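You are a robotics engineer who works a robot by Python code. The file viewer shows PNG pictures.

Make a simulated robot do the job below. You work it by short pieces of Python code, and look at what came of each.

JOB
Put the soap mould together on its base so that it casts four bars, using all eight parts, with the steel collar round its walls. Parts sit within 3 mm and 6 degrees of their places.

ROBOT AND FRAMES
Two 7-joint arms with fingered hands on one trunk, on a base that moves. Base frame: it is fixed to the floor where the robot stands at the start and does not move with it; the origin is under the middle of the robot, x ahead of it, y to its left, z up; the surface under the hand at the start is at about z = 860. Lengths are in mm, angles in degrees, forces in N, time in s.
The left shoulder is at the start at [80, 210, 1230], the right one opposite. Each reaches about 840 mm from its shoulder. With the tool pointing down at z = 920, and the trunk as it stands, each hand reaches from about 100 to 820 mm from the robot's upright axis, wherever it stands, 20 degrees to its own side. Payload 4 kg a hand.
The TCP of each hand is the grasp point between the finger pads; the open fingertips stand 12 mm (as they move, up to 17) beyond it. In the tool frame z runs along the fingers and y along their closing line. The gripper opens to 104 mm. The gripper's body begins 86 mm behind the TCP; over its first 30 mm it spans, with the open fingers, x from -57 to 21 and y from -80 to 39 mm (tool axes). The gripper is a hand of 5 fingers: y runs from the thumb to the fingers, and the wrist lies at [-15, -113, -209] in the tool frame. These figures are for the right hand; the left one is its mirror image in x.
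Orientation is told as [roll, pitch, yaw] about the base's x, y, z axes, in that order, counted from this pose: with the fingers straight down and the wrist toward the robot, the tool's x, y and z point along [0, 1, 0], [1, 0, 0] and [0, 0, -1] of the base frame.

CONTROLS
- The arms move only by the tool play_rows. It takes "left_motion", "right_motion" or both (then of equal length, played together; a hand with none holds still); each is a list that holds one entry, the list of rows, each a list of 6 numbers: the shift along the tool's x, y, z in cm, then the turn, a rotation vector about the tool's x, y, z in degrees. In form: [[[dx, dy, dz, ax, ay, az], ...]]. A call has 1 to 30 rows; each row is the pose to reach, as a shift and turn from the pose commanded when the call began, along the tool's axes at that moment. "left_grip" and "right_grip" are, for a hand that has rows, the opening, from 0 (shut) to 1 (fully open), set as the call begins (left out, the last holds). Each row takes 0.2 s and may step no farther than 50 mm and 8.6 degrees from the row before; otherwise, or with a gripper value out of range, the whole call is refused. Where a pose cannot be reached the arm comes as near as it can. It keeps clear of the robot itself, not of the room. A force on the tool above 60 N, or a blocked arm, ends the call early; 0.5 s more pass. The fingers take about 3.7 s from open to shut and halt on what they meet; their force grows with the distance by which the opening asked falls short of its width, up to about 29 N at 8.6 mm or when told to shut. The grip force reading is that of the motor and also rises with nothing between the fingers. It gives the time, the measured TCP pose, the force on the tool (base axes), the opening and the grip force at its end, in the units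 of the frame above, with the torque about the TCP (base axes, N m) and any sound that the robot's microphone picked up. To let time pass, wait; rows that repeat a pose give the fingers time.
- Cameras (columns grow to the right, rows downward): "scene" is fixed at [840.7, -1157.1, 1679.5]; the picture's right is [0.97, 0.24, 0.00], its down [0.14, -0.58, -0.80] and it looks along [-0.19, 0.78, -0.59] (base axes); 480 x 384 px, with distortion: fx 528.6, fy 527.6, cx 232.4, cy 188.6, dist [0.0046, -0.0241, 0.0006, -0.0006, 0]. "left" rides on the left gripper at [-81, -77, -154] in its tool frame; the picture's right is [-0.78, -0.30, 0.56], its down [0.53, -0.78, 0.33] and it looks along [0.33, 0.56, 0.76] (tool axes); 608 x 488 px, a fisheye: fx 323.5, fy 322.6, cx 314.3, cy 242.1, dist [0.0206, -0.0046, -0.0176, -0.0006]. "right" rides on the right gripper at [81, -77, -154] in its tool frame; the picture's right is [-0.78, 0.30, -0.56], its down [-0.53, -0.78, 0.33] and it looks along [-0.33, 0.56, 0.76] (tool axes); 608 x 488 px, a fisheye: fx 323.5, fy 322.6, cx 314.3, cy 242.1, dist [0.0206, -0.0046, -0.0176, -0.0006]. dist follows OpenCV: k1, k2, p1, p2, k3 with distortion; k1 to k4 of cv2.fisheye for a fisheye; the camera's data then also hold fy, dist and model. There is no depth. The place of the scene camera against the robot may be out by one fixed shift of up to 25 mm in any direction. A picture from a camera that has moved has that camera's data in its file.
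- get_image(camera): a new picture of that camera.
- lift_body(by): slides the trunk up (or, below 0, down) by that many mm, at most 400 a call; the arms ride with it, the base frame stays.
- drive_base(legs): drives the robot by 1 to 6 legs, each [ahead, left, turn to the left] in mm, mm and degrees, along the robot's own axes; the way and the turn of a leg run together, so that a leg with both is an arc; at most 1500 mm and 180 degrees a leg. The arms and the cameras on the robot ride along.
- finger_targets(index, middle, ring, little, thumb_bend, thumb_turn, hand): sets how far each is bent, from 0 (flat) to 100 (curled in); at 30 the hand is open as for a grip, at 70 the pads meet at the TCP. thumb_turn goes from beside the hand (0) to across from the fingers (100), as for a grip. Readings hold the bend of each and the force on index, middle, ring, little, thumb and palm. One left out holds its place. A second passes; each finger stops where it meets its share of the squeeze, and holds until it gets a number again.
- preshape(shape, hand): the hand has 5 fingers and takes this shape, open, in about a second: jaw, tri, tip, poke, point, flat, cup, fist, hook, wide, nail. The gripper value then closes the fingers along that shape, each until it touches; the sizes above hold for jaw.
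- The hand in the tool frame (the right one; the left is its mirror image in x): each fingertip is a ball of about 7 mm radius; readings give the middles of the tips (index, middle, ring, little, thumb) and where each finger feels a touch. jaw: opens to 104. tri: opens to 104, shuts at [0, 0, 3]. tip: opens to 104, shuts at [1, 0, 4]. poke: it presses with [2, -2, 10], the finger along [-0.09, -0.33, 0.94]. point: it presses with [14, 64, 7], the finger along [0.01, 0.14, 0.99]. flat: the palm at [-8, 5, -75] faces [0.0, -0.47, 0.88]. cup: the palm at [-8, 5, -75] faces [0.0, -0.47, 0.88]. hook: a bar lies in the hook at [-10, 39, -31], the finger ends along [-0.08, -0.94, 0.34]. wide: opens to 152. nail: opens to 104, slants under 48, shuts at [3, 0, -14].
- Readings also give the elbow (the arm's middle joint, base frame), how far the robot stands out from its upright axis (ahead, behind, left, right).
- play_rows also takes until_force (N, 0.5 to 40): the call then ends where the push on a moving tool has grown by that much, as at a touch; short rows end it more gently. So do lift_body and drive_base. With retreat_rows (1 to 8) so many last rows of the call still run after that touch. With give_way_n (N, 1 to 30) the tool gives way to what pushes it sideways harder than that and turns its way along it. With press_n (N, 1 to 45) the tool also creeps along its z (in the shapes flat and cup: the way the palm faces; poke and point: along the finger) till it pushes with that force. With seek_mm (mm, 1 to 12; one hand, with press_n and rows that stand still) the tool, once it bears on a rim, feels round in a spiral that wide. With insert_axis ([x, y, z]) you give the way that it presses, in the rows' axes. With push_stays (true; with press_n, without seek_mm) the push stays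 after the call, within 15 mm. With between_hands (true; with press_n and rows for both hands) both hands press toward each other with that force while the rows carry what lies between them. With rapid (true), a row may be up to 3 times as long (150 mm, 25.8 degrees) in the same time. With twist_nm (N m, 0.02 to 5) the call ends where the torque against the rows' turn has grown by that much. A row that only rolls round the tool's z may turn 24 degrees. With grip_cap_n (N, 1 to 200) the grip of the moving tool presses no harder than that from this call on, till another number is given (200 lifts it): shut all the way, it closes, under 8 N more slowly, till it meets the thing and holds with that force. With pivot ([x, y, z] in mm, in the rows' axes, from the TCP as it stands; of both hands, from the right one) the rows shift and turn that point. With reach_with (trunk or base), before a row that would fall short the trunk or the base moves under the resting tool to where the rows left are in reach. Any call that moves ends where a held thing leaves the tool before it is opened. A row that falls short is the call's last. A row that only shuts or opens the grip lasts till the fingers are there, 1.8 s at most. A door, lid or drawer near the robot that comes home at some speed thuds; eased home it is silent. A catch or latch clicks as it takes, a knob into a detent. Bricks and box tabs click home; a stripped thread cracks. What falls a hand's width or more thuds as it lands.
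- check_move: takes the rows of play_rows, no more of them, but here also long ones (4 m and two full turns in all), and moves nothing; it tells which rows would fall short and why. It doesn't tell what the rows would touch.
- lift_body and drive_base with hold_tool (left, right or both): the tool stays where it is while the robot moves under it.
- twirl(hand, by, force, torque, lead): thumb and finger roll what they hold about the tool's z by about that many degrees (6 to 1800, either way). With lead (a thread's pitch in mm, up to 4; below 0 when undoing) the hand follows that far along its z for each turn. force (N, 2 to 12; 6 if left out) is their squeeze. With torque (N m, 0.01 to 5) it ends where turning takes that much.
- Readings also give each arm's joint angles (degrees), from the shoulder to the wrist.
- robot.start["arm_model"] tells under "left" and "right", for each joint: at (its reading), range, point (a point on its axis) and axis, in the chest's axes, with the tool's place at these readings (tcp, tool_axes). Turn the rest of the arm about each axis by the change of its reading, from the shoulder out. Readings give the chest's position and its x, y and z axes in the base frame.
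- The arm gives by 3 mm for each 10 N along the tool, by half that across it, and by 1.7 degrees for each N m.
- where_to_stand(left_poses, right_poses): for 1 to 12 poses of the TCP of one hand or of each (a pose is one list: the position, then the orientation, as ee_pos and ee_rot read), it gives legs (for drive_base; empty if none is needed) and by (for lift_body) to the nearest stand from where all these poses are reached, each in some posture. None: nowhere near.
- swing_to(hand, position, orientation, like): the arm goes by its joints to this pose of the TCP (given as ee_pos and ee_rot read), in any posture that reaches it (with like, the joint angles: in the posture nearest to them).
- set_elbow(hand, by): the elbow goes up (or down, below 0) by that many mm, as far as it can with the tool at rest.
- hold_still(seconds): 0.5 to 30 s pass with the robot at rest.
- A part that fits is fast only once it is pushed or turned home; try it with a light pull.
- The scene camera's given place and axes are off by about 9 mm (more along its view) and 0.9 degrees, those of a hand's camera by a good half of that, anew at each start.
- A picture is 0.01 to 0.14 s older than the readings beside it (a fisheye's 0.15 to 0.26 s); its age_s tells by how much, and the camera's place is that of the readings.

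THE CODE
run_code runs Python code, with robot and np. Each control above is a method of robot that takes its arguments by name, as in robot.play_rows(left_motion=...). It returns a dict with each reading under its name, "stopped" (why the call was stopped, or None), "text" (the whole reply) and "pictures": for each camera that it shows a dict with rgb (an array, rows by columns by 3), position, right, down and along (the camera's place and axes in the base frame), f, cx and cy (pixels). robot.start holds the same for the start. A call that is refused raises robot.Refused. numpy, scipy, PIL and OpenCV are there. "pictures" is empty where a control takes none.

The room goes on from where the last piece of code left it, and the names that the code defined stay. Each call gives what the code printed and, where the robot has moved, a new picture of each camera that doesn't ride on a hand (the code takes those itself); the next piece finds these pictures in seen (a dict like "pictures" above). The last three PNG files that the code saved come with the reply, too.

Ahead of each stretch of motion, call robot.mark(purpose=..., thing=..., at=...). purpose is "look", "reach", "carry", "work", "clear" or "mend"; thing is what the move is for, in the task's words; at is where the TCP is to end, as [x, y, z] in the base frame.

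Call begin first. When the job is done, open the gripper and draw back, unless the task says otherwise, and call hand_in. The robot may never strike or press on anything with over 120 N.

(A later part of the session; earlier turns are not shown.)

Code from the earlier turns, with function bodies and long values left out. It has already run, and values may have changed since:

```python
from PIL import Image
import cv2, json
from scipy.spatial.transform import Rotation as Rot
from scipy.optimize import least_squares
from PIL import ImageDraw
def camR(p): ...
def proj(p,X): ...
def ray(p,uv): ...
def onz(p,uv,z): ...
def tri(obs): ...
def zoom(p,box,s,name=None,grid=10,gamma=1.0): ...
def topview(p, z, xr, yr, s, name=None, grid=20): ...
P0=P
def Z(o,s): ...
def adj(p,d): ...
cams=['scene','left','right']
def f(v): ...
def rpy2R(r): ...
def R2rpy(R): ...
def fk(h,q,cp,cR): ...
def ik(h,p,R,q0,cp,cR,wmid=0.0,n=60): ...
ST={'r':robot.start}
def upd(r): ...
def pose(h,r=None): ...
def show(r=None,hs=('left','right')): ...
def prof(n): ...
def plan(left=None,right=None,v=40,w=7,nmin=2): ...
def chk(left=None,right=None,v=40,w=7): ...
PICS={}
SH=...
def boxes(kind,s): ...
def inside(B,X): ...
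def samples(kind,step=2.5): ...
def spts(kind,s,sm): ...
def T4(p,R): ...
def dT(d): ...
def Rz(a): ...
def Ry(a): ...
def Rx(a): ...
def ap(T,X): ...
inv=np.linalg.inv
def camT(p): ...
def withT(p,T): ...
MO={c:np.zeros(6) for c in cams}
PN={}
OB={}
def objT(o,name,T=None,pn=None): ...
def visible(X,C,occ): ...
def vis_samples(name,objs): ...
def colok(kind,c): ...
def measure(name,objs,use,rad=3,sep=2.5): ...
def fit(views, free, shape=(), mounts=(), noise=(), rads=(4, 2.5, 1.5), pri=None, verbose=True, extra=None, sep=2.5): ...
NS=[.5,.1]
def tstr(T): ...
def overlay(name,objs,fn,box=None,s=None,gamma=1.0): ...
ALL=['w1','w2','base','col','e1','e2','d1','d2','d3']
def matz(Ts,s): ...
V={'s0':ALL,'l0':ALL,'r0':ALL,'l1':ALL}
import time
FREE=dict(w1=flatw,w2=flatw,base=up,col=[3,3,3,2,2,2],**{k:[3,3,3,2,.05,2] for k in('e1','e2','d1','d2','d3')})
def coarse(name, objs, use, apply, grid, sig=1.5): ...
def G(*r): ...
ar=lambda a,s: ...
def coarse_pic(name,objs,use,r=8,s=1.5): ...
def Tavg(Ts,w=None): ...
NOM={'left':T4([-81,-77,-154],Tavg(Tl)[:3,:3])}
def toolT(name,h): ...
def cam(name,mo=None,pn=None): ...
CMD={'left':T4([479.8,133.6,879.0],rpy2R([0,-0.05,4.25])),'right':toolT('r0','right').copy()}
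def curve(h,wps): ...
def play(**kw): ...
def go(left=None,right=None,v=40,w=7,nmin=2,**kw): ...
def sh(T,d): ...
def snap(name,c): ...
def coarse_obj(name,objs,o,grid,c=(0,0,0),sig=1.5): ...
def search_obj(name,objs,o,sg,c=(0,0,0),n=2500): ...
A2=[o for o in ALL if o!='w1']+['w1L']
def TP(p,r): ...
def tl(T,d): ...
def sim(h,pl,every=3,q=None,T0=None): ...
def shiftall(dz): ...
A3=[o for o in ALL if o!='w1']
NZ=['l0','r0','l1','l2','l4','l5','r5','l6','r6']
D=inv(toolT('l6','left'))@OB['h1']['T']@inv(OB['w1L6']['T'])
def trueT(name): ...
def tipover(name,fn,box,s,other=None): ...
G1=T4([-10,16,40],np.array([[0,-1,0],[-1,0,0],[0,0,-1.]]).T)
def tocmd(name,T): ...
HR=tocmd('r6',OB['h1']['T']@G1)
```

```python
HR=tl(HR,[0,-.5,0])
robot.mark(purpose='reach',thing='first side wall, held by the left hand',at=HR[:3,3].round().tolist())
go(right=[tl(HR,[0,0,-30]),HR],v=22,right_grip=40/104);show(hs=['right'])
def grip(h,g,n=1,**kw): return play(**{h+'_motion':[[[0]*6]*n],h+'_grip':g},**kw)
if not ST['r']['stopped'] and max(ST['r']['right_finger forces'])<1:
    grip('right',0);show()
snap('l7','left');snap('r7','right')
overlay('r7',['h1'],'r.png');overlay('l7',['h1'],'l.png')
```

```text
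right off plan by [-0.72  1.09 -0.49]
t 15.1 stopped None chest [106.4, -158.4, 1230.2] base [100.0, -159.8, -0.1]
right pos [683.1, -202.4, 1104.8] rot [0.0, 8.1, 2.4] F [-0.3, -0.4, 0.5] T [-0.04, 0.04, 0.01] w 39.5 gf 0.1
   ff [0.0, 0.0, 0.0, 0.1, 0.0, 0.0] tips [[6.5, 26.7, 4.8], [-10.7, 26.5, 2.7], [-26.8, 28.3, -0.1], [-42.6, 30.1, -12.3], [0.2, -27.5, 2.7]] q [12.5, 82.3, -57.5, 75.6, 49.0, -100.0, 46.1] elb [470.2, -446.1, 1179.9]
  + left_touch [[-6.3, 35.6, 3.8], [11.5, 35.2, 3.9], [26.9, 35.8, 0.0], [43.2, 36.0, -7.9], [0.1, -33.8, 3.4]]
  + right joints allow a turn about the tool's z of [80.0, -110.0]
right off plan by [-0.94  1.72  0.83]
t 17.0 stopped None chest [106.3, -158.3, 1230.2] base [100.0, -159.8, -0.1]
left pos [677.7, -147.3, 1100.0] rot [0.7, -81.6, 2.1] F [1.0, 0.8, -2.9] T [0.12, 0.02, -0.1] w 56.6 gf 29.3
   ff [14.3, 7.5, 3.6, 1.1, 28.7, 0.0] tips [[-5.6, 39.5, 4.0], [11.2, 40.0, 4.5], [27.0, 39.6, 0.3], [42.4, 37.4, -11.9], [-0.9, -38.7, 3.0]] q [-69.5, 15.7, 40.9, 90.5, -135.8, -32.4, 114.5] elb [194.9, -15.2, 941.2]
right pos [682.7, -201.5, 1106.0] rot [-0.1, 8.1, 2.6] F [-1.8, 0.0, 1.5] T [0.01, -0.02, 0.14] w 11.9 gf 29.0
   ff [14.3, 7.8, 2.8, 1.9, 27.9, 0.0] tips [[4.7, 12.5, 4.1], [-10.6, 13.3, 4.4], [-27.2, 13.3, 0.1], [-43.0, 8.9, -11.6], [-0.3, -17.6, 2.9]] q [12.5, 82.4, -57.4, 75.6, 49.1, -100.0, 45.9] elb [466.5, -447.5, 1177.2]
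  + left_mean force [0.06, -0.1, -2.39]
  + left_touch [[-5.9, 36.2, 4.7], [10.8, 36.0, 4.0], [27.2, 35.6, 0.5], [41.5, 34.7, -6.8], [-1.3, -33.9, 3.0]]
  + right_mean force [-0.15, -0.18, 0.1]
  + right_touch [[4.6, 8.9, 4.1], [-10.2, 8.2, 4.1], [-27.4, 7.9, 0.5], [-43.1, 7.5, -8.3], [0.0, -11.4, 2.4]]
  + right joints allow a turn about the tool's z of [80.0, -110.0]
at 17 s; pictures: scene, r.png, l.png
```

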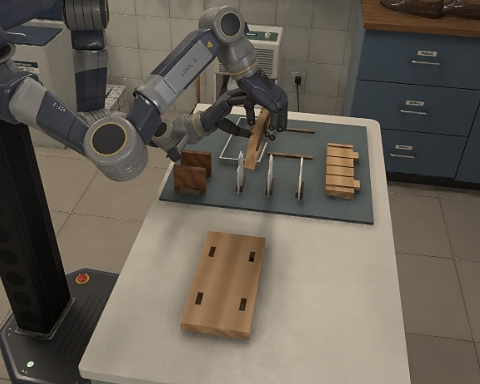

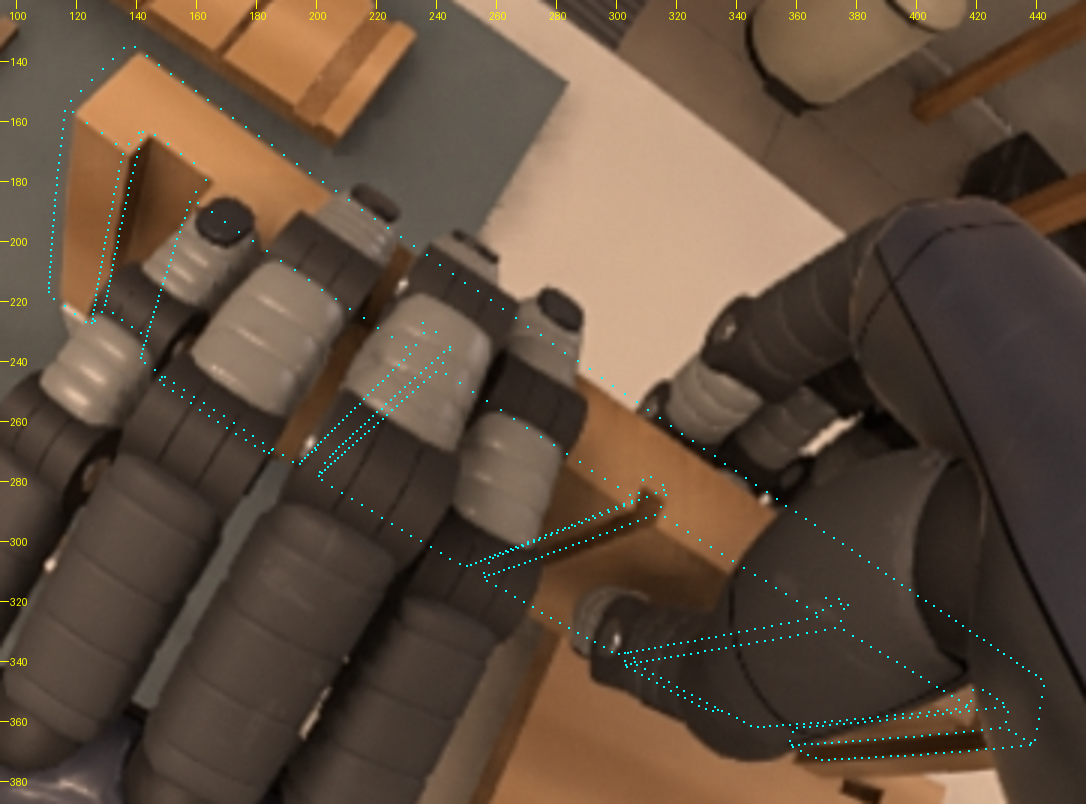

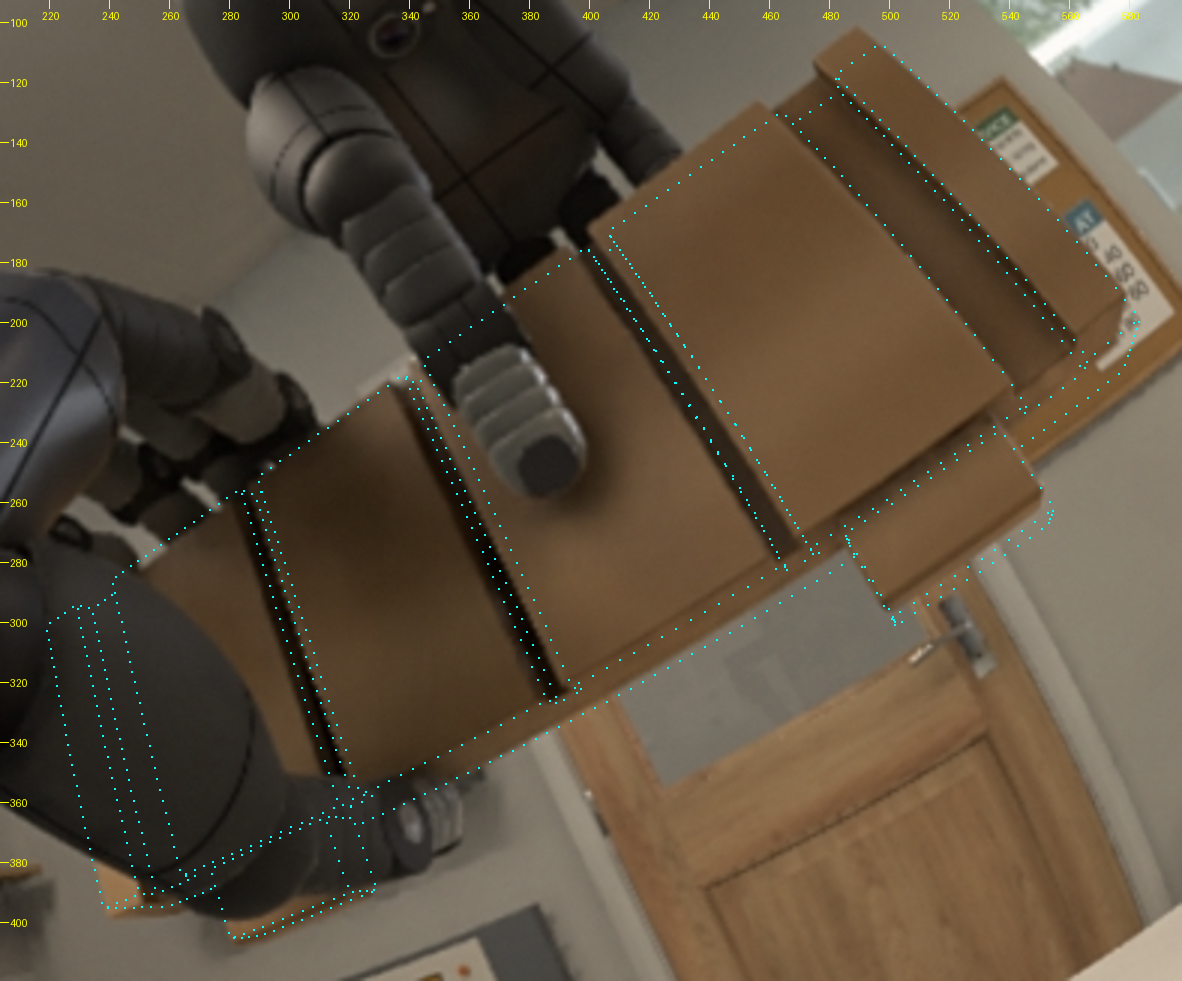

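```python
robot.mark(purpose='clear',thing='first side wall, now in the right hand',at=[630,-150,1095])
grip('left',86/104);show()
snap('l8','left');snap('r8','right');snap('s8','scene')
OB['h2']=dict(kind='wall',T=OB['h1']['T'].copy())
print(search_obj('l8',['h2'],'h2',[2,2,2,1.5,1.5,1.5],(-8,0,35),1000));fit({'l8':['h2']},{'h2':[5]*6},verbose=False)
print(coarse_pic('r8',['h2'],['h2'],5,1))
fit({'l8':['h2'],'r8':['h2']},{'h2':[5]*6},noise=['l8','r8'])
OB['w1R']=dict(kind='wall',hand='right',T=inv(trueT('r8'))@OB['h2']['T']);print(tstr(inv(OB['w1R']['T'])@inv(G1)))
def handsph(h,tips=None):
    t=np.array(ST['r'][h+'_fingertips'] if tips is None else tips,float);m=np.array([1,1,1.]) if h=='right' else np.array([-1,1,1.]);S_=[]
    kn=np.array([[12,28,-72],[-8,30,-68],[-28,26,-70],[-47,20,-74],[6,-42,-100]])*m
    for a,b,i in zip(t,kn,range(5)):
        mid=(a+b)/2+[0,12 if i<4 else -4,0]
        for u in np.linspace(0,1,7):S_.append([*((1-u)**2*a+2*u*(1-u)*(2*mid-(a+b)/2)+u*u*b),8+(3 if i<4 else 10)*u])
    for c in [[0,5,-95,26],[-32,5,-95,26],[-2,-30,-125,28],[-28,-30,-125,28],[-15,-65,-150,36],[-15,-90,-180,38],[-15,-113,-209,50],[81,-77,-154,22],[45,-82,-168,10]]:S_.append([*(np.array(c[:3])*m),c[3]])
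    return np.array(S_)
def bdist(B,X): 
    d=np.maximum(B[None,:,:3]-X[:,None],X[:,None]-B[None,:,3:]);return (np.linalg.norm(np.maximum(d,0),axis=2)+np.minimum(d.max(2),0)).min(1)
def clear(pl,static,held={},every=1):
    n=len(list(pl.values())[0][0]);out=[]
    for i in range(0,n,every):
        Ts={}
        for h in('left','right'):
            l=np.array(pl[h+'_motion'][0][i] if h+'_motion' in pl else np.zeros(6),float);l[:3]*=10;Ts[h]=CMD[h]@dT(l)
        Sp={}
        for h in Ts:
            s_=handsph(h);Sp[h]=(ap(Ts[h],s_[:,:3]),s_[:,3])
        Ob={o:(OB[o]['kind'],OB[o]['T']) for o in static}
        for h,o in held.items():
            k=OB[o]['kind'];X=ap(Ts[h]@OB[o]['T'],spts(k,SH,samples(k))[::3]);Sp[o]=(X,np.zeros(len(X)));Ob[o]=(k,Ts[h]@OB[o]['T'])
        s=f"{i}: L{Ts['left'][:3,3].round()} R{Ts['right'][:3,3].round()} hands {(np.linalg.norm(Sp['left'][0][:,None]-Sp['right'][0][None],axis=2)-Sp['left'][1][:,None]-Sp['right'][1][None]).min():.0f}"
        for a,(X,r_) in Sp.items():
            ds={o:(bdist(boxes(k,SH),ap(inv(T),X))-r_).min() for o,(k,T) in Ob.items() if o!=a and held.get(a)!=o}
            o=min(ds,key=ds.get);s+=f" | {a}-{o} {ds[o]:.0f}"
        print(s)
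def both(pl_l,pl_r,dl=0,dr=0):
    a=[[0.]*6]*dl+pl_l['left_motion'][0];b=[[0.]*6]*dr+pl_r['right_motion'][0];n=max(len(a),len(b))
    return dict(left_motion=[a+[a[-1]]*(n-len(a))],right_motion=[b+[b[-1]]*(n-len(b))])
def seat(side): # wall pose in the base's frame; side +1 far, -1 near
    x=SH['mx']-SH['t0']-SH['tt']/2;return T4([side*x,0,0],Rz(180 if side>0 else 0))
TR=OB['base']['T']@seat(1)@inv(OB['w1R']['T']);print(TR[:3,3],R2rpy(TR[:3,:3]))
GL2=T4([-5.5,13,35.3+1],np.array([[0,1,0],[0,0,-1],[-1,0,0.]]).T)
TL2=OB['w2']['T']@GL2;print(TL2[:3,3],R2rpy(TL2[:3,:3]))
pl=both(plan(left=[tl(CMD['left'],[0,0,-65]),([660,0,1110],[0,-35,3]),sh(TL2,[-3,0,70])],v=35,w=6.5),plan(right=[sh(TR,[0,15,160]),sh(TR,[0,0,35])],v=32),0,4)
clear(pl,A3,{'right':'w1R'});sim('left',pl);sim('right',pl);print(robot.check_move(**pl)['text'])
```

```text
left off plan by [-1.87  1.63  1.9 ]
t 18.5 stopped None chest [106.3, -158.3, 1230.2] base [100.0, -159.8, -0.1]
left pos [677.7, -147.9, 1102.5] rot [0.1, -82.3, 2.7] F [-0.5, -0.2, 0.1] T [0.0, 0.04, 0.01] w 86.6 gf 0.1
   ff [0.0, 0.0, 0.0, 0.0, 0.0, 0.1] tips [[-6.1, 50.2, 5.5], [10.9, 50.9, 3.9], [27.4, 50.5, 0.4], [41.3, 47.6, -13.6], [0.2, -51.1, 3.1]] q [-69.2, 15.5, 40.4, 90.3, -136.6, -33.1, 115.3] elb [195.3, -13.8, 937.6]
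right pos [681.1, -203.2, 1105.4] rot [-0.1, 8.2, 2.0] F [-0.5, -0.2, -0.9] T [-0.06, 0.0, 0.01] w 9.9 gf 29.2
   ff [17.1, 8.3, 3.6, 1.2, 29.5, 0.0] tips [[11.9, 13.0, 4.5], [-11.6, 12.6, 4.0], [-27.2, 11.9, 0.1], [-42.8, 7.8, -13.8], [1.6, -16.2, 2.5]] q [12.4, 82.4, -57.5, 75.5, 48.9, -100.2, 46.3] elb [466.5, -447.5, 1177.2]
  + left_mean force [0.47, -0.06, -0.87]
  + right_mean force [-0.74, -0.12, 0.18]
  + right_touch [[12.1, 8.7, 3.9], [-11.8, 8.3, 3.8], [-26.7, 6.9, 0.1], [-43.3, 7.9, -5.1], [1.9, -12.2, 3.3]]
  + left joints allow a turn about the tool's z of [300.0, -150.0]
(array([-0.1 , -0.12,  0.14,  0.07, -0.38,  0.13]), np.float64(10.879398310619468), np.float64(10.512597335076611))
(array([ 4.,  0., -2.,  0.,  0.,  0.]), np.float64(7.681170788431143), np.float64(5.409925574537072))
l8/h2:410@0.22 r8/h2:250@0.26
h2 [ 665.68 -182.68 1067.81] eul[   0.15   -8.62 -179.31] d [-0.2   1.62 -1.24 -0.1   0.11 -0.15] sd [0.71 0.71 0.71 0.11 0.16 0.1 ]
noise l8 [-1.71 -1.18  0.09 -0.03 -0.08  0.07]
noise r8 [ 1.78 -0.12 -1.22  0.03 -0.05 -0.08]
[-0.59  3.    0.41] eul[0.13 0.47 1.53]
[ 712.89 -438.6   921.16] [-0.03 -0.45  5.39]
[863.23  41.87 881.04] [ 0.02 -0.1   3.58]
0: L[ 671. -149. 1102.] R[ 683. -203. 1105.] hands 20 | left-w1R 7 | right-d2 155 | w1R-d2 91
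1: L[ 648. -144. 1106.] R[ 683. -203. 1105.] hands 28 | left-w1R 14 | right-d2 155 | w1R-d2 91
2: L[ 634. -126. 1109.] R[ 683. -203. 1105.] hands 47 | left-w1R 22 | right-d2 155 | w1R-d2 91
3: L[ 632. -106. 1110.] R[ 683. -203. 1105.] hands 65 | left-w1R 19 | right-d2 155 | w1R-d2 91
4: L[ 635.  -86. 1110.] R[ 684. -211. 1104.] hands 70 | left-w1R 12 | right-d2 158 | w1R-d2 91
5: L[ 641.  -67. 1109.] R[ 687. -232. 1102.] hands 85 | left-w1R 27 | right-d2 169 | w1R-d2 91
6: L[ 652.  -49. 1105.] R[ 691. -261. 1096.] hands 115 | left-w1R 72 | right-d2 186 | w1R-d2 99
7: L[ 667.  -33. 1095.] R[ 695. -291. 1090.] hands 131 | left-d1 99 | right-base 195 | w1R-d2 105
8: L[ 687.  -19. 1083.] R[ 699. -320. 1081.] hands 137 | left-d1 101 | right-base 186 | w1R-d2 117
9: L[ 709.   -6. 1067.] R[ 703. -348. 1069.] hands 155 | left-d2 96 | right-base 175 | w1R-d2 128
10: L[ 734.    5. 1048.] R[ 706. -375. 1054.] hands 181 | left-d2 91 | right-base 160 | w1R-base 118
11: L[ 760.   15. 1029.] R[ 709. -399. 1035.] hands 212 | left-d2 87 | right-base 142 | w1R-base 99
12: L[ 785.   23. 1010.] R[ 711. -419. 1012.] hands 242 | left-d3 83 | right-base 118 | w1R-base 75
13: L[811.  30. 990.] R[ 712. -432.  985.] hands 271 | left-d3 74 | right-base 92 | w1R-base 49
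14: L[835.  36. 971.] R[ 713. -437.  964.] hands 294 | left-w2 74 | right-base 71 | w1R-base 28
15: L[854.  40. 956.] R[ 713. -439.  956.] hands 310 | left-w2 57 | right-base 63 | w1R-base 20
16: L[860.  42. 951.] R[ 713. -439.  956.] hands 315 | left-w2 52 | right-base 63 | w1R-base 20
left 2 tcp [ 634. -126. 1109.] q [ -83.    8.   48.  106. -103.  -33.   83.] e 0.0 elb [171.  24. 931.] wr [ 401. -123. 1057.]
left 5 tcp [ 641.  -67. 1109.] q [-75.  14.  52. 119. -44. -39.  23.] e 0.0 elb [184. -11. 936.] wr [ 404.  -64. 1134.]
left 8 tcp [ 687.  -19. 1083.] q [-53.  33.  49. 113. -21. -58. -10.] e 0.1 elb [263. -77. 972.] wr [ 470.  -16. 1181.]
left 11 tcp [ 760.   15. 1029.] q [-36.  50.  47.  88. -23. -66. -18.] e 0.0 elb [ 354.  -88. 1027.] wr [ 583.   20. 1189.]
left 14 tcp [835.  36. 971.] q [-19.  65.  46.  50. -33. -62. -13.] e 0.0 elb [ 429.  -46. 1091.] wr [ 705.   43. 1170.]
left 16 tcp [860.  42. 951.] q [-11.  72.  44.  31. -37. -58.  -7.] e 0.0 elb [ 454.  -14. 1121.] wr [ 746.   50. 1160.]
right 2 tcp [ 683. -203. 1105.] q [ 13.  82. -58.  75.  49. -99.  46.] e 0.0 elb [ 469. -447. 1180.] wr [ 601. -222. 1328.]
right 5 tcp [ 687. -232. 1102.] q [ 18.  81. -57.  78.  49. -98.  43.] e 0.0 elb [ 460. -470. 1172.] wr [ 601. -252. 1323.]
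right 8 tcp [ 699. -320. 1081.] q [ 31.  75. -57.  83.  49. -92.  33.] e 0.0 elb [ 421. -530. 1144.] wr [ 600. -342. 1296.]
right 11 tcp [ 709. -399. 1035.] q [ 43.  68. -59.  84.  48. -82.  21.] e 0.0 elb [ 373. -565. 1108.] wr [ 600. -424. 1246.]
right 14 tcp [ 713. -437.  964.] q [ 49.  59. -63.  81.  45. -71.  13.] e 0.0 elb [ 338. -568. 1069.] wr [ 600. -463. 1172.]
right 16 tcp [ 713. -439.  956.] q [ 49.  58. -63.  80.  44. -70.  13.] e 0.0 elb [ 335. -567. 1066.] wr [ 600. -464. 1164.]
every row is in reach
left fingertips at the last pose, as now bent (base frame): [[910.0, 41.0, 946.0], [910.0, 58.0, 947.0], [908.0, 74.0, 951.0], [904.0, 88.0, 965.0], [808.0, 40.0, 948.0]]
right fingertips at the last pose, as now bent (base frame): [[723.0, -426.0, 954.0], [724.0, -450.0, 954.0], [726.0, -464.0, 958.0], [723.0, -481.0, 971.0], [694.0, -438.0, 955.0]]
at 19 s; pictures: scene
```

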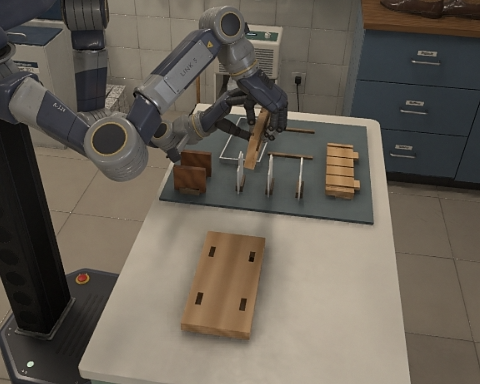

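```python
TR=tocmd('r8',TR);TR[:3,3]=(OB['base']['T']@seat(1)@inv(OB['w1R']['T']))[:3,3]
pl=both(plan(left=[tl(CMD['left'],[0,0,-80]),([650,0,1110],[0,-35,3]),sh(TL2,[-3,0,65])],v=32,w=6.5),plan(right=[sh(TR,[0,15,160]),sh(TR,[0,0,28])],v=30),0,3)
robot.mark(purpose='carry',thing='first side wall to the far mortises of the base',at=TR[:3,3].round().tolist())
play(**pl,left_grip=83/104);show()
snap('l9','left');snap('r9','right');snap('s9','scene')
overlay('r9',['base','w1R'],'r.png');overlay('l9',A3,'l.png');overlay('s9',['base','w1R'],'s.png')
```

```text
left off plan by [ 0.07 -0.07  1.26]
right off plan by [-1.89 -2.4   0.34]
t 22.6 stopped None chest [107.8, -159.0, 1229.9] base [100.0, -159.8, -0.1]
left pos [860.3, 41.8, 947.3] rot [-0.2, -0.1, 3.4] F [-0.3, 0.4, 0.1] T [-0.02, 0.0, -0.01] w 80.4 gf 0.0
   ff [0.0, 0.0, 0.1, 0.0, 0.0, 0.0] tips [[-6.6, 48.5, 4.6], [11.0, 49.2, 4.0], [27.0, 49.0, 0.2], [42.3, 49.9, -15.2], [0.4, -49.4, 3.6]] q [-11.5, 70.6, 43.7, 32.7, -35.5, -58.3, -8.5] elb [450.5, -17.3, 1118.1]
right pos [711.0, -441.0, 949.5] rot [0.3, -0.6, 5.2] F [0.0, -0.1, 0.2] T [-0.03, 0.02, -0.03] w 10.4 gf 28.8
   ff [16.6, 8.1, 1.5, 0.2, 26.3, 0.0] tips [[3.2, 13.9, 4.5], [-10.6, 12.6, 4.2], [-27.3, 11.5, 0.0], [-41.1, 9.0, -13.1], [-1.8, -16.4, 4.0]] q [50.0, 56.9, -63.2, 81.9, 43.4, -70.4, 12.9] elb [332.5, -568.4, 1058.9]
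  + right_touch [[2.6, 10.2, 3.6], [-10.9, 7.8, 4.6], [-25.9, 6.0, -1.3], None, [-3.5, -12.3, 2.0]]
  + left joints allow a turn about the tool's z of [30.0, -40.0]
  + right joints allow a turn about the tool's z of [140.0, -100.0]
at 23 s; pictures: scene, r.png, l.png, s.png
```

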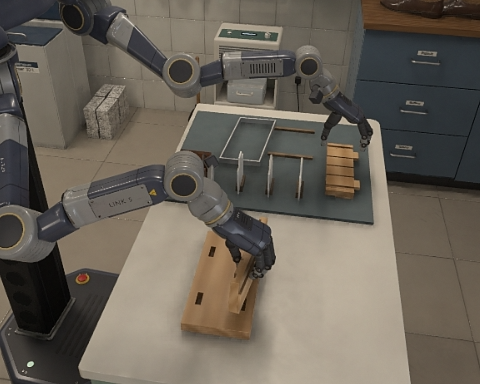

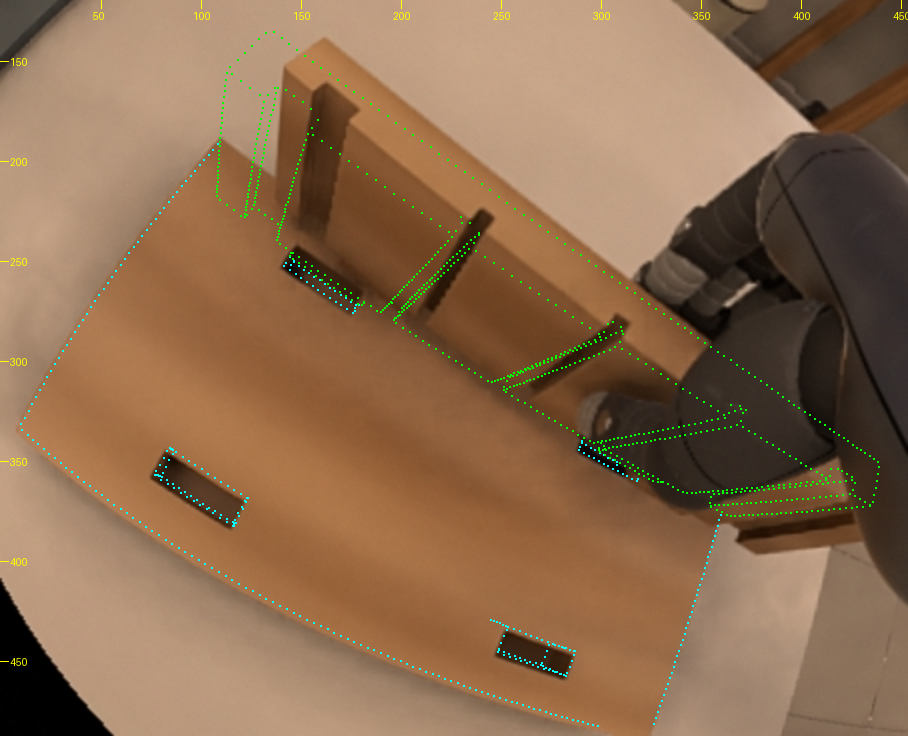

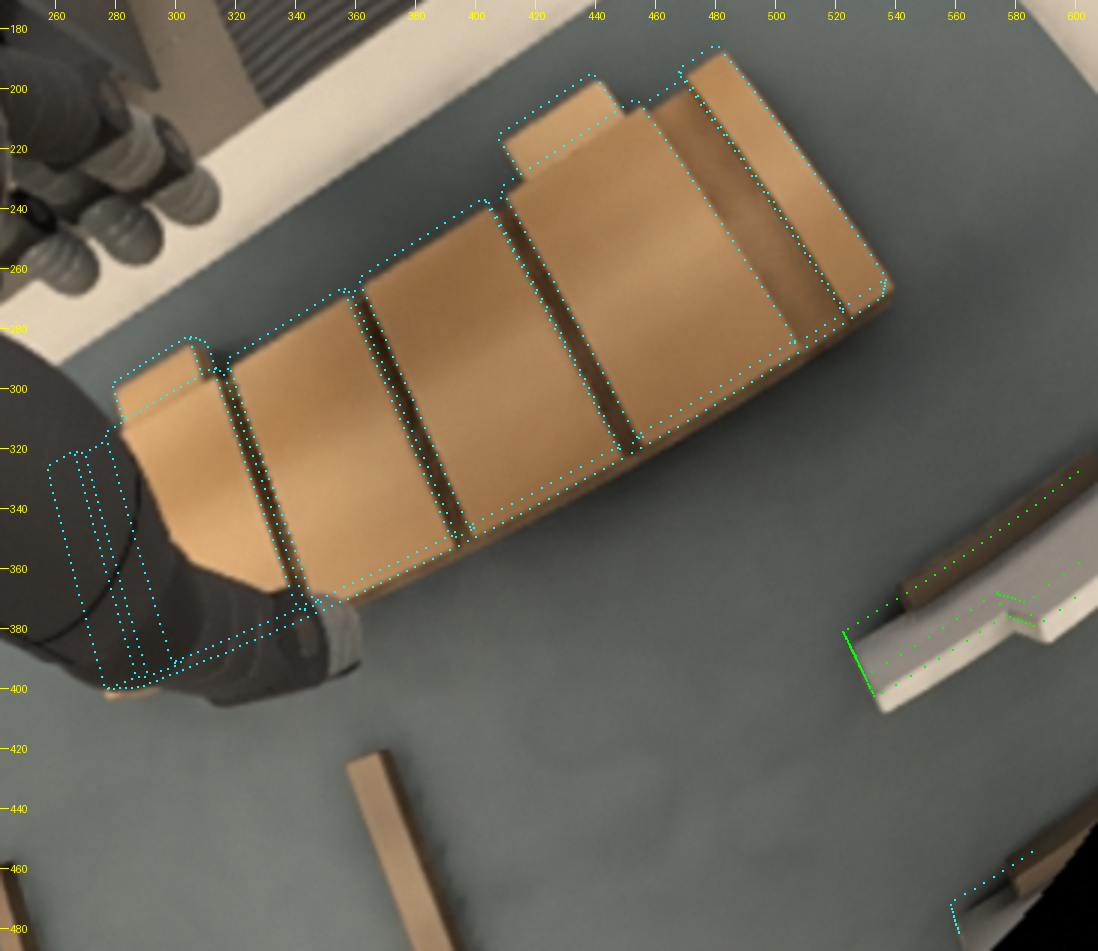

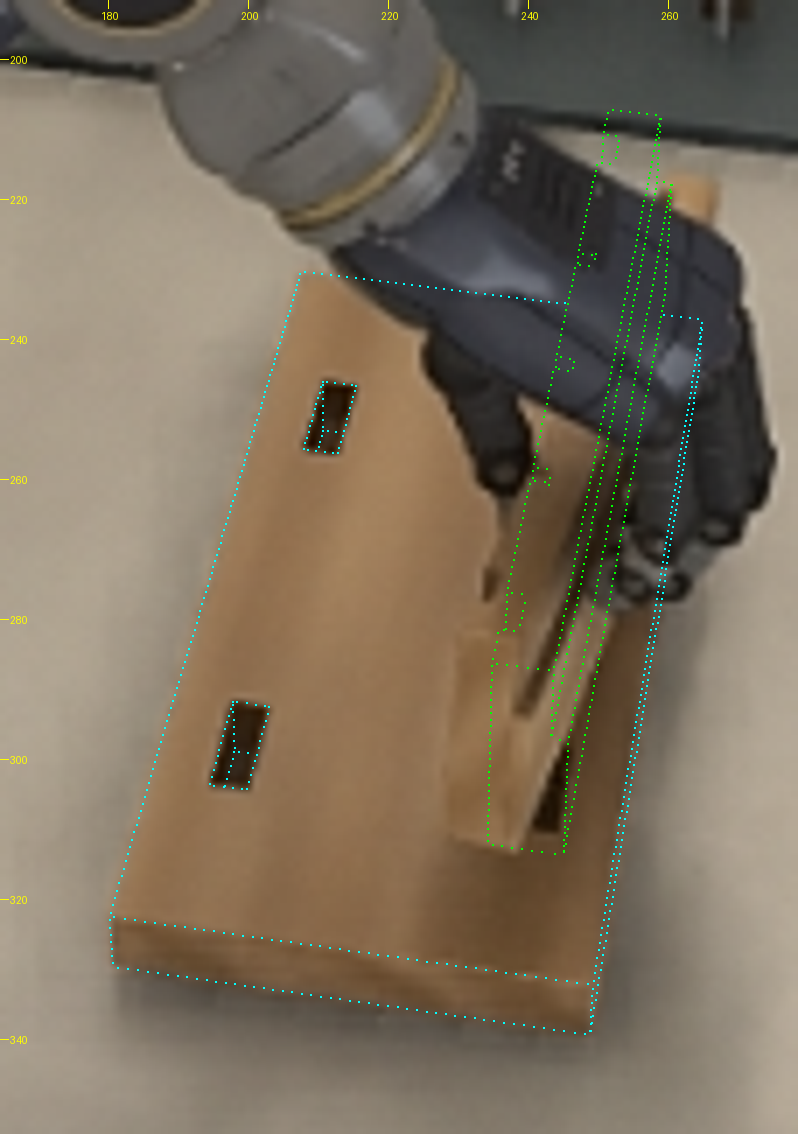

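```python
print(coarse_pic('r9',['base','w1R'],['base'],4,1))
OB['h3']=dict(kind='wall',T=objT('w1R','r9'))
Zr=Z((0,120),2);Zs=Z((165,192),7)
s=SH;L_=s['L']/2
cor=[('r9',Zr(325,38),[-s['T'],-L_,s['H']]),('r9',Zr(285,66),[0,-L_,s['H']]),('r9',Zr(488,212),[-5,-s['gs'],s['H']]),('r9',Zr(624,318),[-5,0,s['H']]),('r9',Zr(754,553),[0,L_,0]),('r9',Zr(422,322),[0,-s['gs'],0]),('s9',Zs(443,833),[0,L_,0]),('s9',Zs(459,633),[0,L_,s['H']])]
def pnp(o,cor):
    T0=OB[o]['T'].copy();cs={n:cam(n) for n,_,_ in cor}
    f=lambda d:np.concatenate([proj(cs[n],ap(objT(o,n,T0@dT(d)),X))-uv for n,uv,X in cor]+[d*.02])
    so=least_squares(f,np.zeros(6),loss='soft_l1');OB[o]['T']=T0@dT(so.x);print(so.x,so.fun[:-6].round(1))
pnp('h3',cor)
fit({'r9':['h3','base'],'s9':['h3','-base']},{'h3':[5]*6},noise=['r9'],rads=(3,2,1.5))
print('in tool',tstr(inv(inv(trueT('r9'))@OB['h3']['T'])@inv(G1)))
print('vs seat',tstr(inv(OB['base']['T']@seat(1))@OB['h3']['T']))
def tenons(T): return ap(inv(OB['base']['T'])@T,[[-SH['t0']-SH['tt']/2,g*SH['ty']+k*SH['tw']/2,-SH['tl']] for g in(-1,1) for k in(-1,1)])
print(tenons(OB['h3']['T']))
a=PICS['r9']['rgb'].astype(float);b=snap('r9b','right')['rgb'].astype(float);print(np.abs(cv2.GaussianBlur(a-b,(0,0),1.5)).max())
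overlay('r9',['base','h3'],'r.png');overlay('s9',['h3'],'s.png');zoom(PICS['r8'],(80,100,480,420),3,'l.png',20)
```

```text
(array([-1.,  2.,  1.,  0.,  0.,  0.]), np.float64(11.734430378919628), np.float64(5.492625604725114))
[-2.54 10.31 -2.83  7.32 -1.61 -8.32] [ 0.1 -0.1 -0.4  0.3  0.8  0.4 -0.3 -0.6  0.4  0.2 -0.5 -0.6 -0.5  1.  -0.2 -0. ]
r9/h3:409@0.20 r9/base:254@0.16 s9/h3:113@0.47
h3 [ 704.29 -432.81  905.67] eul[  7.33  -0.54 175.24] d [ 0.65  0.21  0.59  0.25  0.41 -0.25] sd [0.16 0.18 0.25 0.14 0.18 0.07]
noise r9 [-1.09  1.54  1.19 -0.03 -0.03  0.01]
in tool [ 2.83 -6.51  3.27] eul[-7.26  2.47 10.19]
vs seat [-2.49 12.31 25.02] eul[ 7.42 -0.51 -8.63]
[[ 57.35  64.44  -0.44]
 [ 52.91  35.18   3.42]
 [ 37.53 -66.1   16.77]
 [ 33.09 -95.36  20.62]]
19.242927569013382
at 23 s; pictures: r.png, s.png, l.png
```

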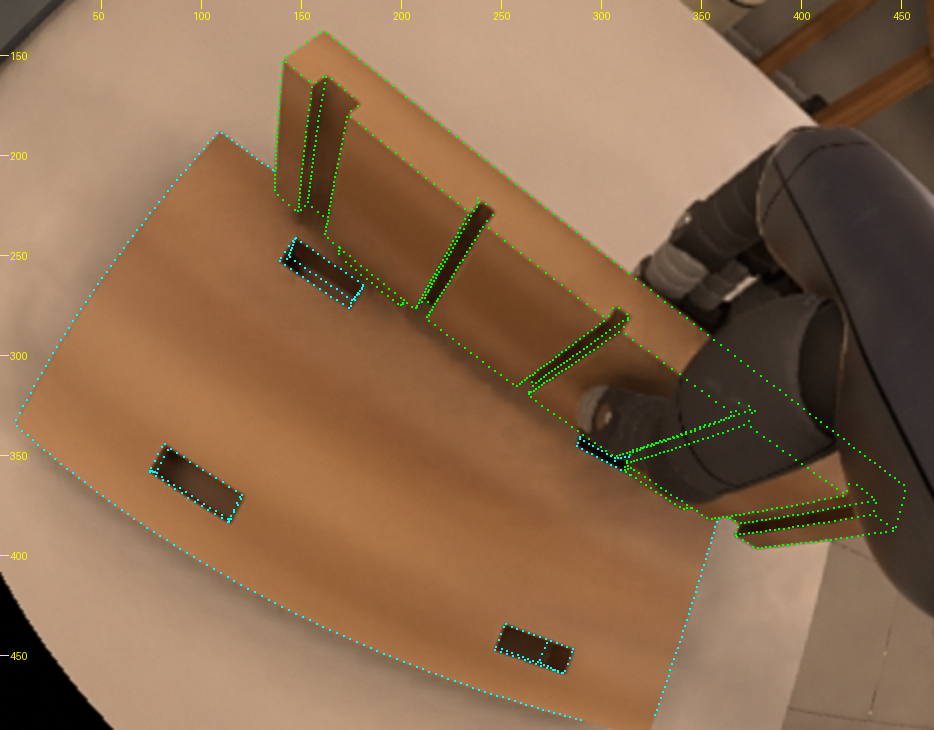

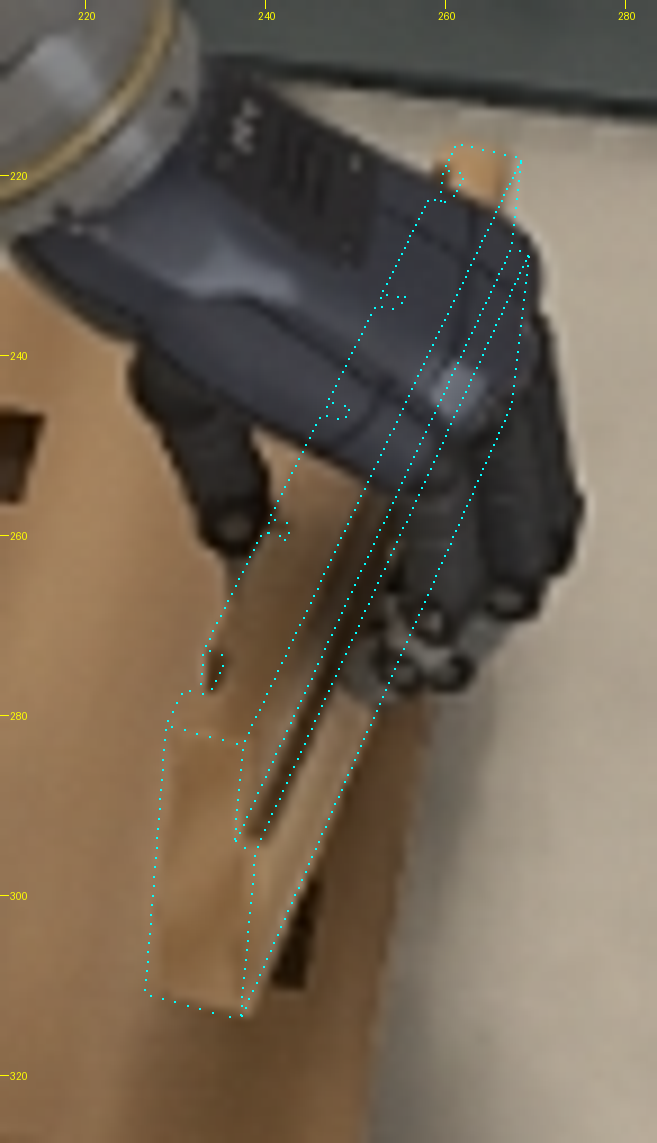

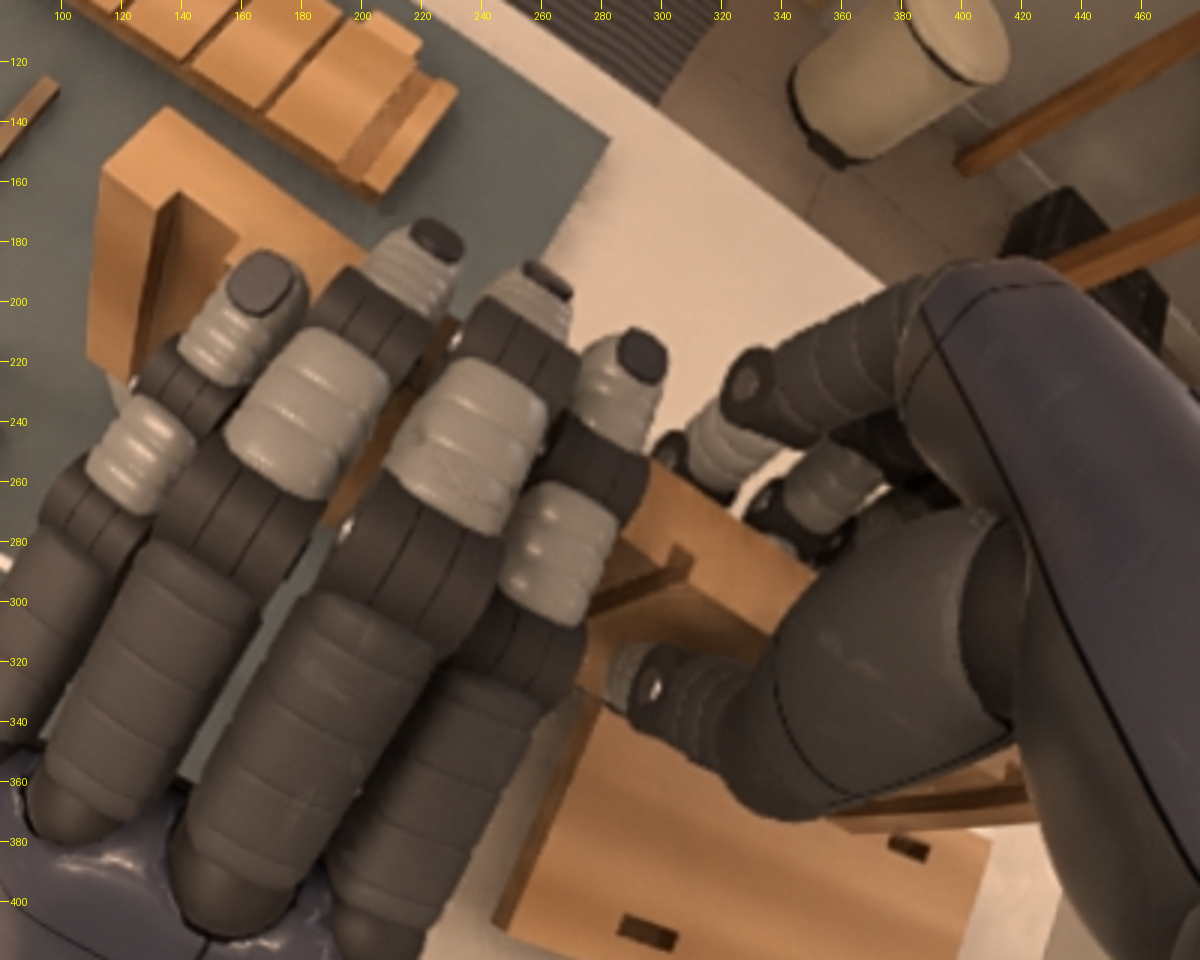

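```python
for i in range(4):
    time.sleep(.3);r=robot.get_image(camera='right');print({k:v for k,v in r.items() if k!='pictures'})
    snap('r9b','right');PICS['r9b']['tool']=PICS['r9']['tool'];PN['r9b']=PN['r9'].copy()
    OB['tmp']=dict(kind='wall',T=OB['h3']['T'].copy());fit({'r9b':['tmp','base']},{'tmp':[5]*6},noise=['r9b'],rads=(3,2,1.5),verbose=False)
    print(tstr(inv(OB['base']['T']@seat(1))@OB['tmp']['T']),PN['r9b'])
ims=[zoom(PICS[n],(260,170,440,390),3,None,20,.6) for n in('r7','r8','r9')]
Image.fromarray(np.hstack(ims)).save('r.png')
print(ST['r']['text'])
```

```text
{'stopped': None, 'text': 'taken', 'taken': ''}
[-2.45 12.31 25.05] eul[ 7.42 -0.49 -8.65] [-1.09  1.5   1.18 -0.05 -0.04  0.02]
{'stopped': None, 'text': 'taken', 'taken': ''}
[-2.45 12.3  25.  ] eul[ 7.42 -0.51 -8.65] [-1.08  1.52  1.19 -0.05 -0.04  0.01]
{'stopped': None, 'text': 'taken', 'taken': ''}
[-2.47 12.32 25.05] eul[ 7.43 -0.47 -8.65] [-1.09  1.5   1.17 -0.05 -0.04  0.02]
{'stopped': None, 'text': 'taken', 'taken': ''}
[-2.45 12.3  25.04] eul[ 7.42 -0.5  -8.65] [-1.09  1.5   1.18 -0.05 -0.04  0.02]
time: 22.6
left_ee_pos: [860.3, 41.8, 947.3]
left_ee_rot: [-0.2, -0.1, 3.4]
left_wrist_force: [-0.3, 0.4, 0.1]
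left_torque: [-0.02, 0.0, -0.01]
left_gripper_width: 80.4
left_finger_force: 0.0
left_shape: jaw
left_bend: [38.0, 38.0, 38.0, 38.0, 40.0, 98.0]
left_finger forces: [0.0, 0.0, 0.1, 0.0, 0.0, 0.0]
left_fingertips: [[-6.6, 48.5, 4.6], [11.0, 49.2, 4.0], [27.0, 49.0, 0.2], [42.3, 49.9, -15.2], [0.4, -49.4, 3.6]]
left_joint angles: [-11.5, 70.6, 43.7, 32.7, -35.5, -58.3, -8.5]
left_elbow: [450.5, -17.3, 1118.1]
right_ee_pos: [711.0, -441.0, 949.5]
right_ee_rot: [0.3, -0.6, 5.2]
right_wrist_force: [0.0, -0.1, 0.2]
right_torque: [-0.03, 0.02, -0.03]
right_gripper_width: 10.4
right_finger_force: 28.8
right_shape: jaw
right_bend: [64.0, 66.0, 68.0, 70.0, 62.0, 100.0]
right_finger forces: [16.6, 8.1, 1.5, 0.2, 26.3, 0.0]
right_fingertips: [[3.2, 13.9, 4.5], [-10.6, 12.6, 4.2], [-27.3, 11.5, 0.0], [-41.1, 9.0, -13.1], [-1.8, -16.4, 4.0]]
right_touch: [[2.6, 10.2, 3.6], [-10.9, 7.8, 4.6], [-25.9, 6.0, -1.3], -, [-3.5, -12.3, 2.0]]
right_joint angles: [50.0, 56.9, -63.2, 81.9, 43.4, -70.4, 12.9]
right_elbow: [332.5, -568.4, 1058.9]
left joints allow a turn about the tool's z of: [30.0, -40.0]
right joints allow a turn about the tool's z of: [140.0, -100.0]
trunk travel left (down, up): [-605.0, 235.0]
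robot x, y, heading: [100.0, -159.8, -0.1]
stands out: [832.0, 270.0, 285.0, 484.0]
chest position: [107.8, -159.0, 1229.9]
chest axes: [[1.0, 0.0035, -0.0037], [-0.0035, 1.0, 0.0008], [0.0037, -0.0008, 1.0]]
at 23 s; pictures: r.png
```

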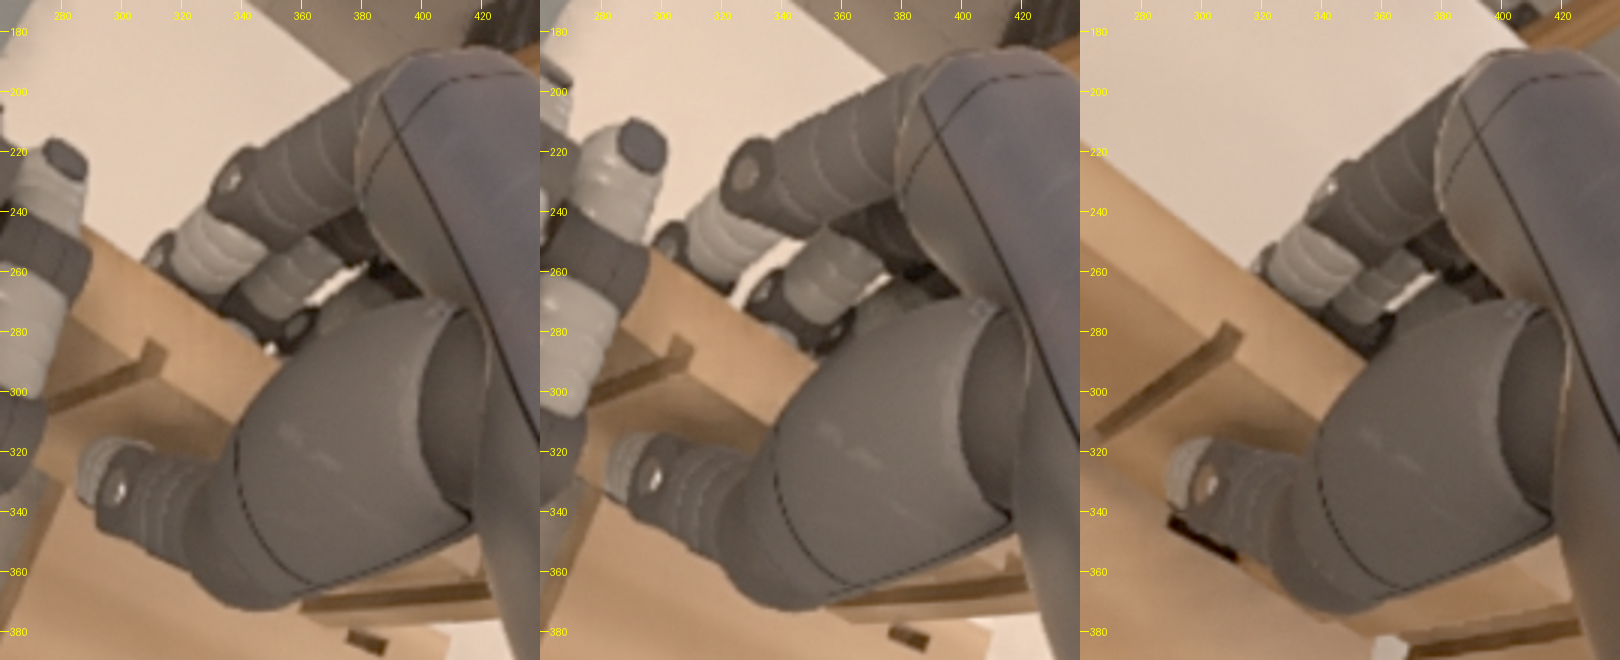

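```python
def corr(name,o,target):
    # commanded pose that brings held object o (as fitted in picture name) to target
    h=PICS[name]['cam'];return CMD[h]@inv(trueT(name))@target@inv(OB[o]['T'])@trueT(name)
SEAT1=lambda:OB['base']['T']@seat(1)
T=corr('r9','h3',sh(SEAT1(),[0,0,22]));print(T[:3,3],R2rpy(T[:3,:3]))
INH=inv(trueT('r9'))@OB['h3']['T']
robot.mark(purpose='carry',thing='first side wall to the far mortises of the base',at=sh(T,[0,0,-22])[:3,3].round().tolist())
go(right=[sh(Tavg([CMD['right'],T],[3,1]),[0,0,4]),T],v=10,w=3.5);show(hs=['right'])
def look(n,o,inh,statics,target,search=True,scene=True,sg=(1.5,1.5,1.5,2,1.5,3),c=(-8,0,35),free={}):
    rn,sn='r'+n,'s'+n;snap(rn,'right');snap(sn,'scene')
    OB[o]['T']=toolT(rn,'right')@inh
    coarse_pic(rn,statics+[o],statics,4,1);fit({rn:statics+['-'+o]},{},noise=[rn],rads=(3,2),verbose=False)
    OB[o]['T']=trueT(rn)@inh
    if search:search_obj(rn,statics+[o],o,sg,c,1500)
    v={rn:statics+[o]}
    if scene:v[sn]=[o]+statics
    fit(v,{o:[5]*6,**free},noise=[rn],rads=(3,2,1.5))
    new=inv(trueT(rn))@OB[o]['T'];print('slip',tstr(inv(inh)@new));print('vs seat',tstr(inv(target())@OB[o]['T']))
    overlay(rn,statics+[o],'r.png');overlay(sn,statics+[o],'s.png');return new
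INH=look('10','h3',INH,['base'],SEAT1);print(tenons(OB['h3']['T']))
```

```text
[ 710.33 -430.88  945.  ] [ 7.4  -2.35 13.87]
right off plan by [-1.23  0.48  1.8 ]
t 24.7 stopped None chest [108.2, -158.3, 1229.4] base [100.0, -159.8, -0.1]
right pos [709.1, -430.4, 946.8] rot [7.1, -2.3, 13.6] F [0.1, 0.3, 0.6] T [-0.03, -0.03, 0.02] w 10.0 gf 29.1
   ff [17.9, 7.1, 1.3, 0.0, 26.2, 0.1] tips [[3.2, 13.9, 4.5], [-10.7, 13.4, 4.5], [-28.3, 10.5, 0.4], [-42.3, 8.1, -13.1], [-1.4, -16.0, 3.0]] q [52.0, 55.9, -61.2, 78.5, 56.4, -66.9, -0.2] elb [319.9, -568.2, 1051.7]
  + right_touch [[4.2, 9.3, 3.6], [-9.7, 7.7, 4.5], [-28.4, 5.1, -0.7], None, [-1.3, -12.2, 2.9]]
  + right joints allow a turn about the tool's z of [150.0, -80.0]
r10/base:199@0.12 r10/h3:432@0.18 s10/h3:52@0.26 s10/base:199@0.14
h3 [ 700.01 -419.31  902.3 ] eul[  -0.39   -0.38 -175.19] d [-0.07  0.01 -0.49  0.02 -0.28  0.08] sd [0.14 0.21 0.28 0.14 0.17 0.07]
noise r10 [-2.72  0.4   2.33 -0.05 -0.1   0.08]
slip [ 0.56 -1.46  0.2 ] eul[-0.63 -0.35  1.11]
vs seat [ 0.87 -1.43 21.63] eul[-0.29 -0.36  0.94]
[[ 40.94  83.13   7.01]
 [ 41.43  53.29   6.85]
 [ 43.13 -50.     6.33]
 [ 43.63 -79.84   6.18]]
at 25 s; pictures: scene, r.png, s.png
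```

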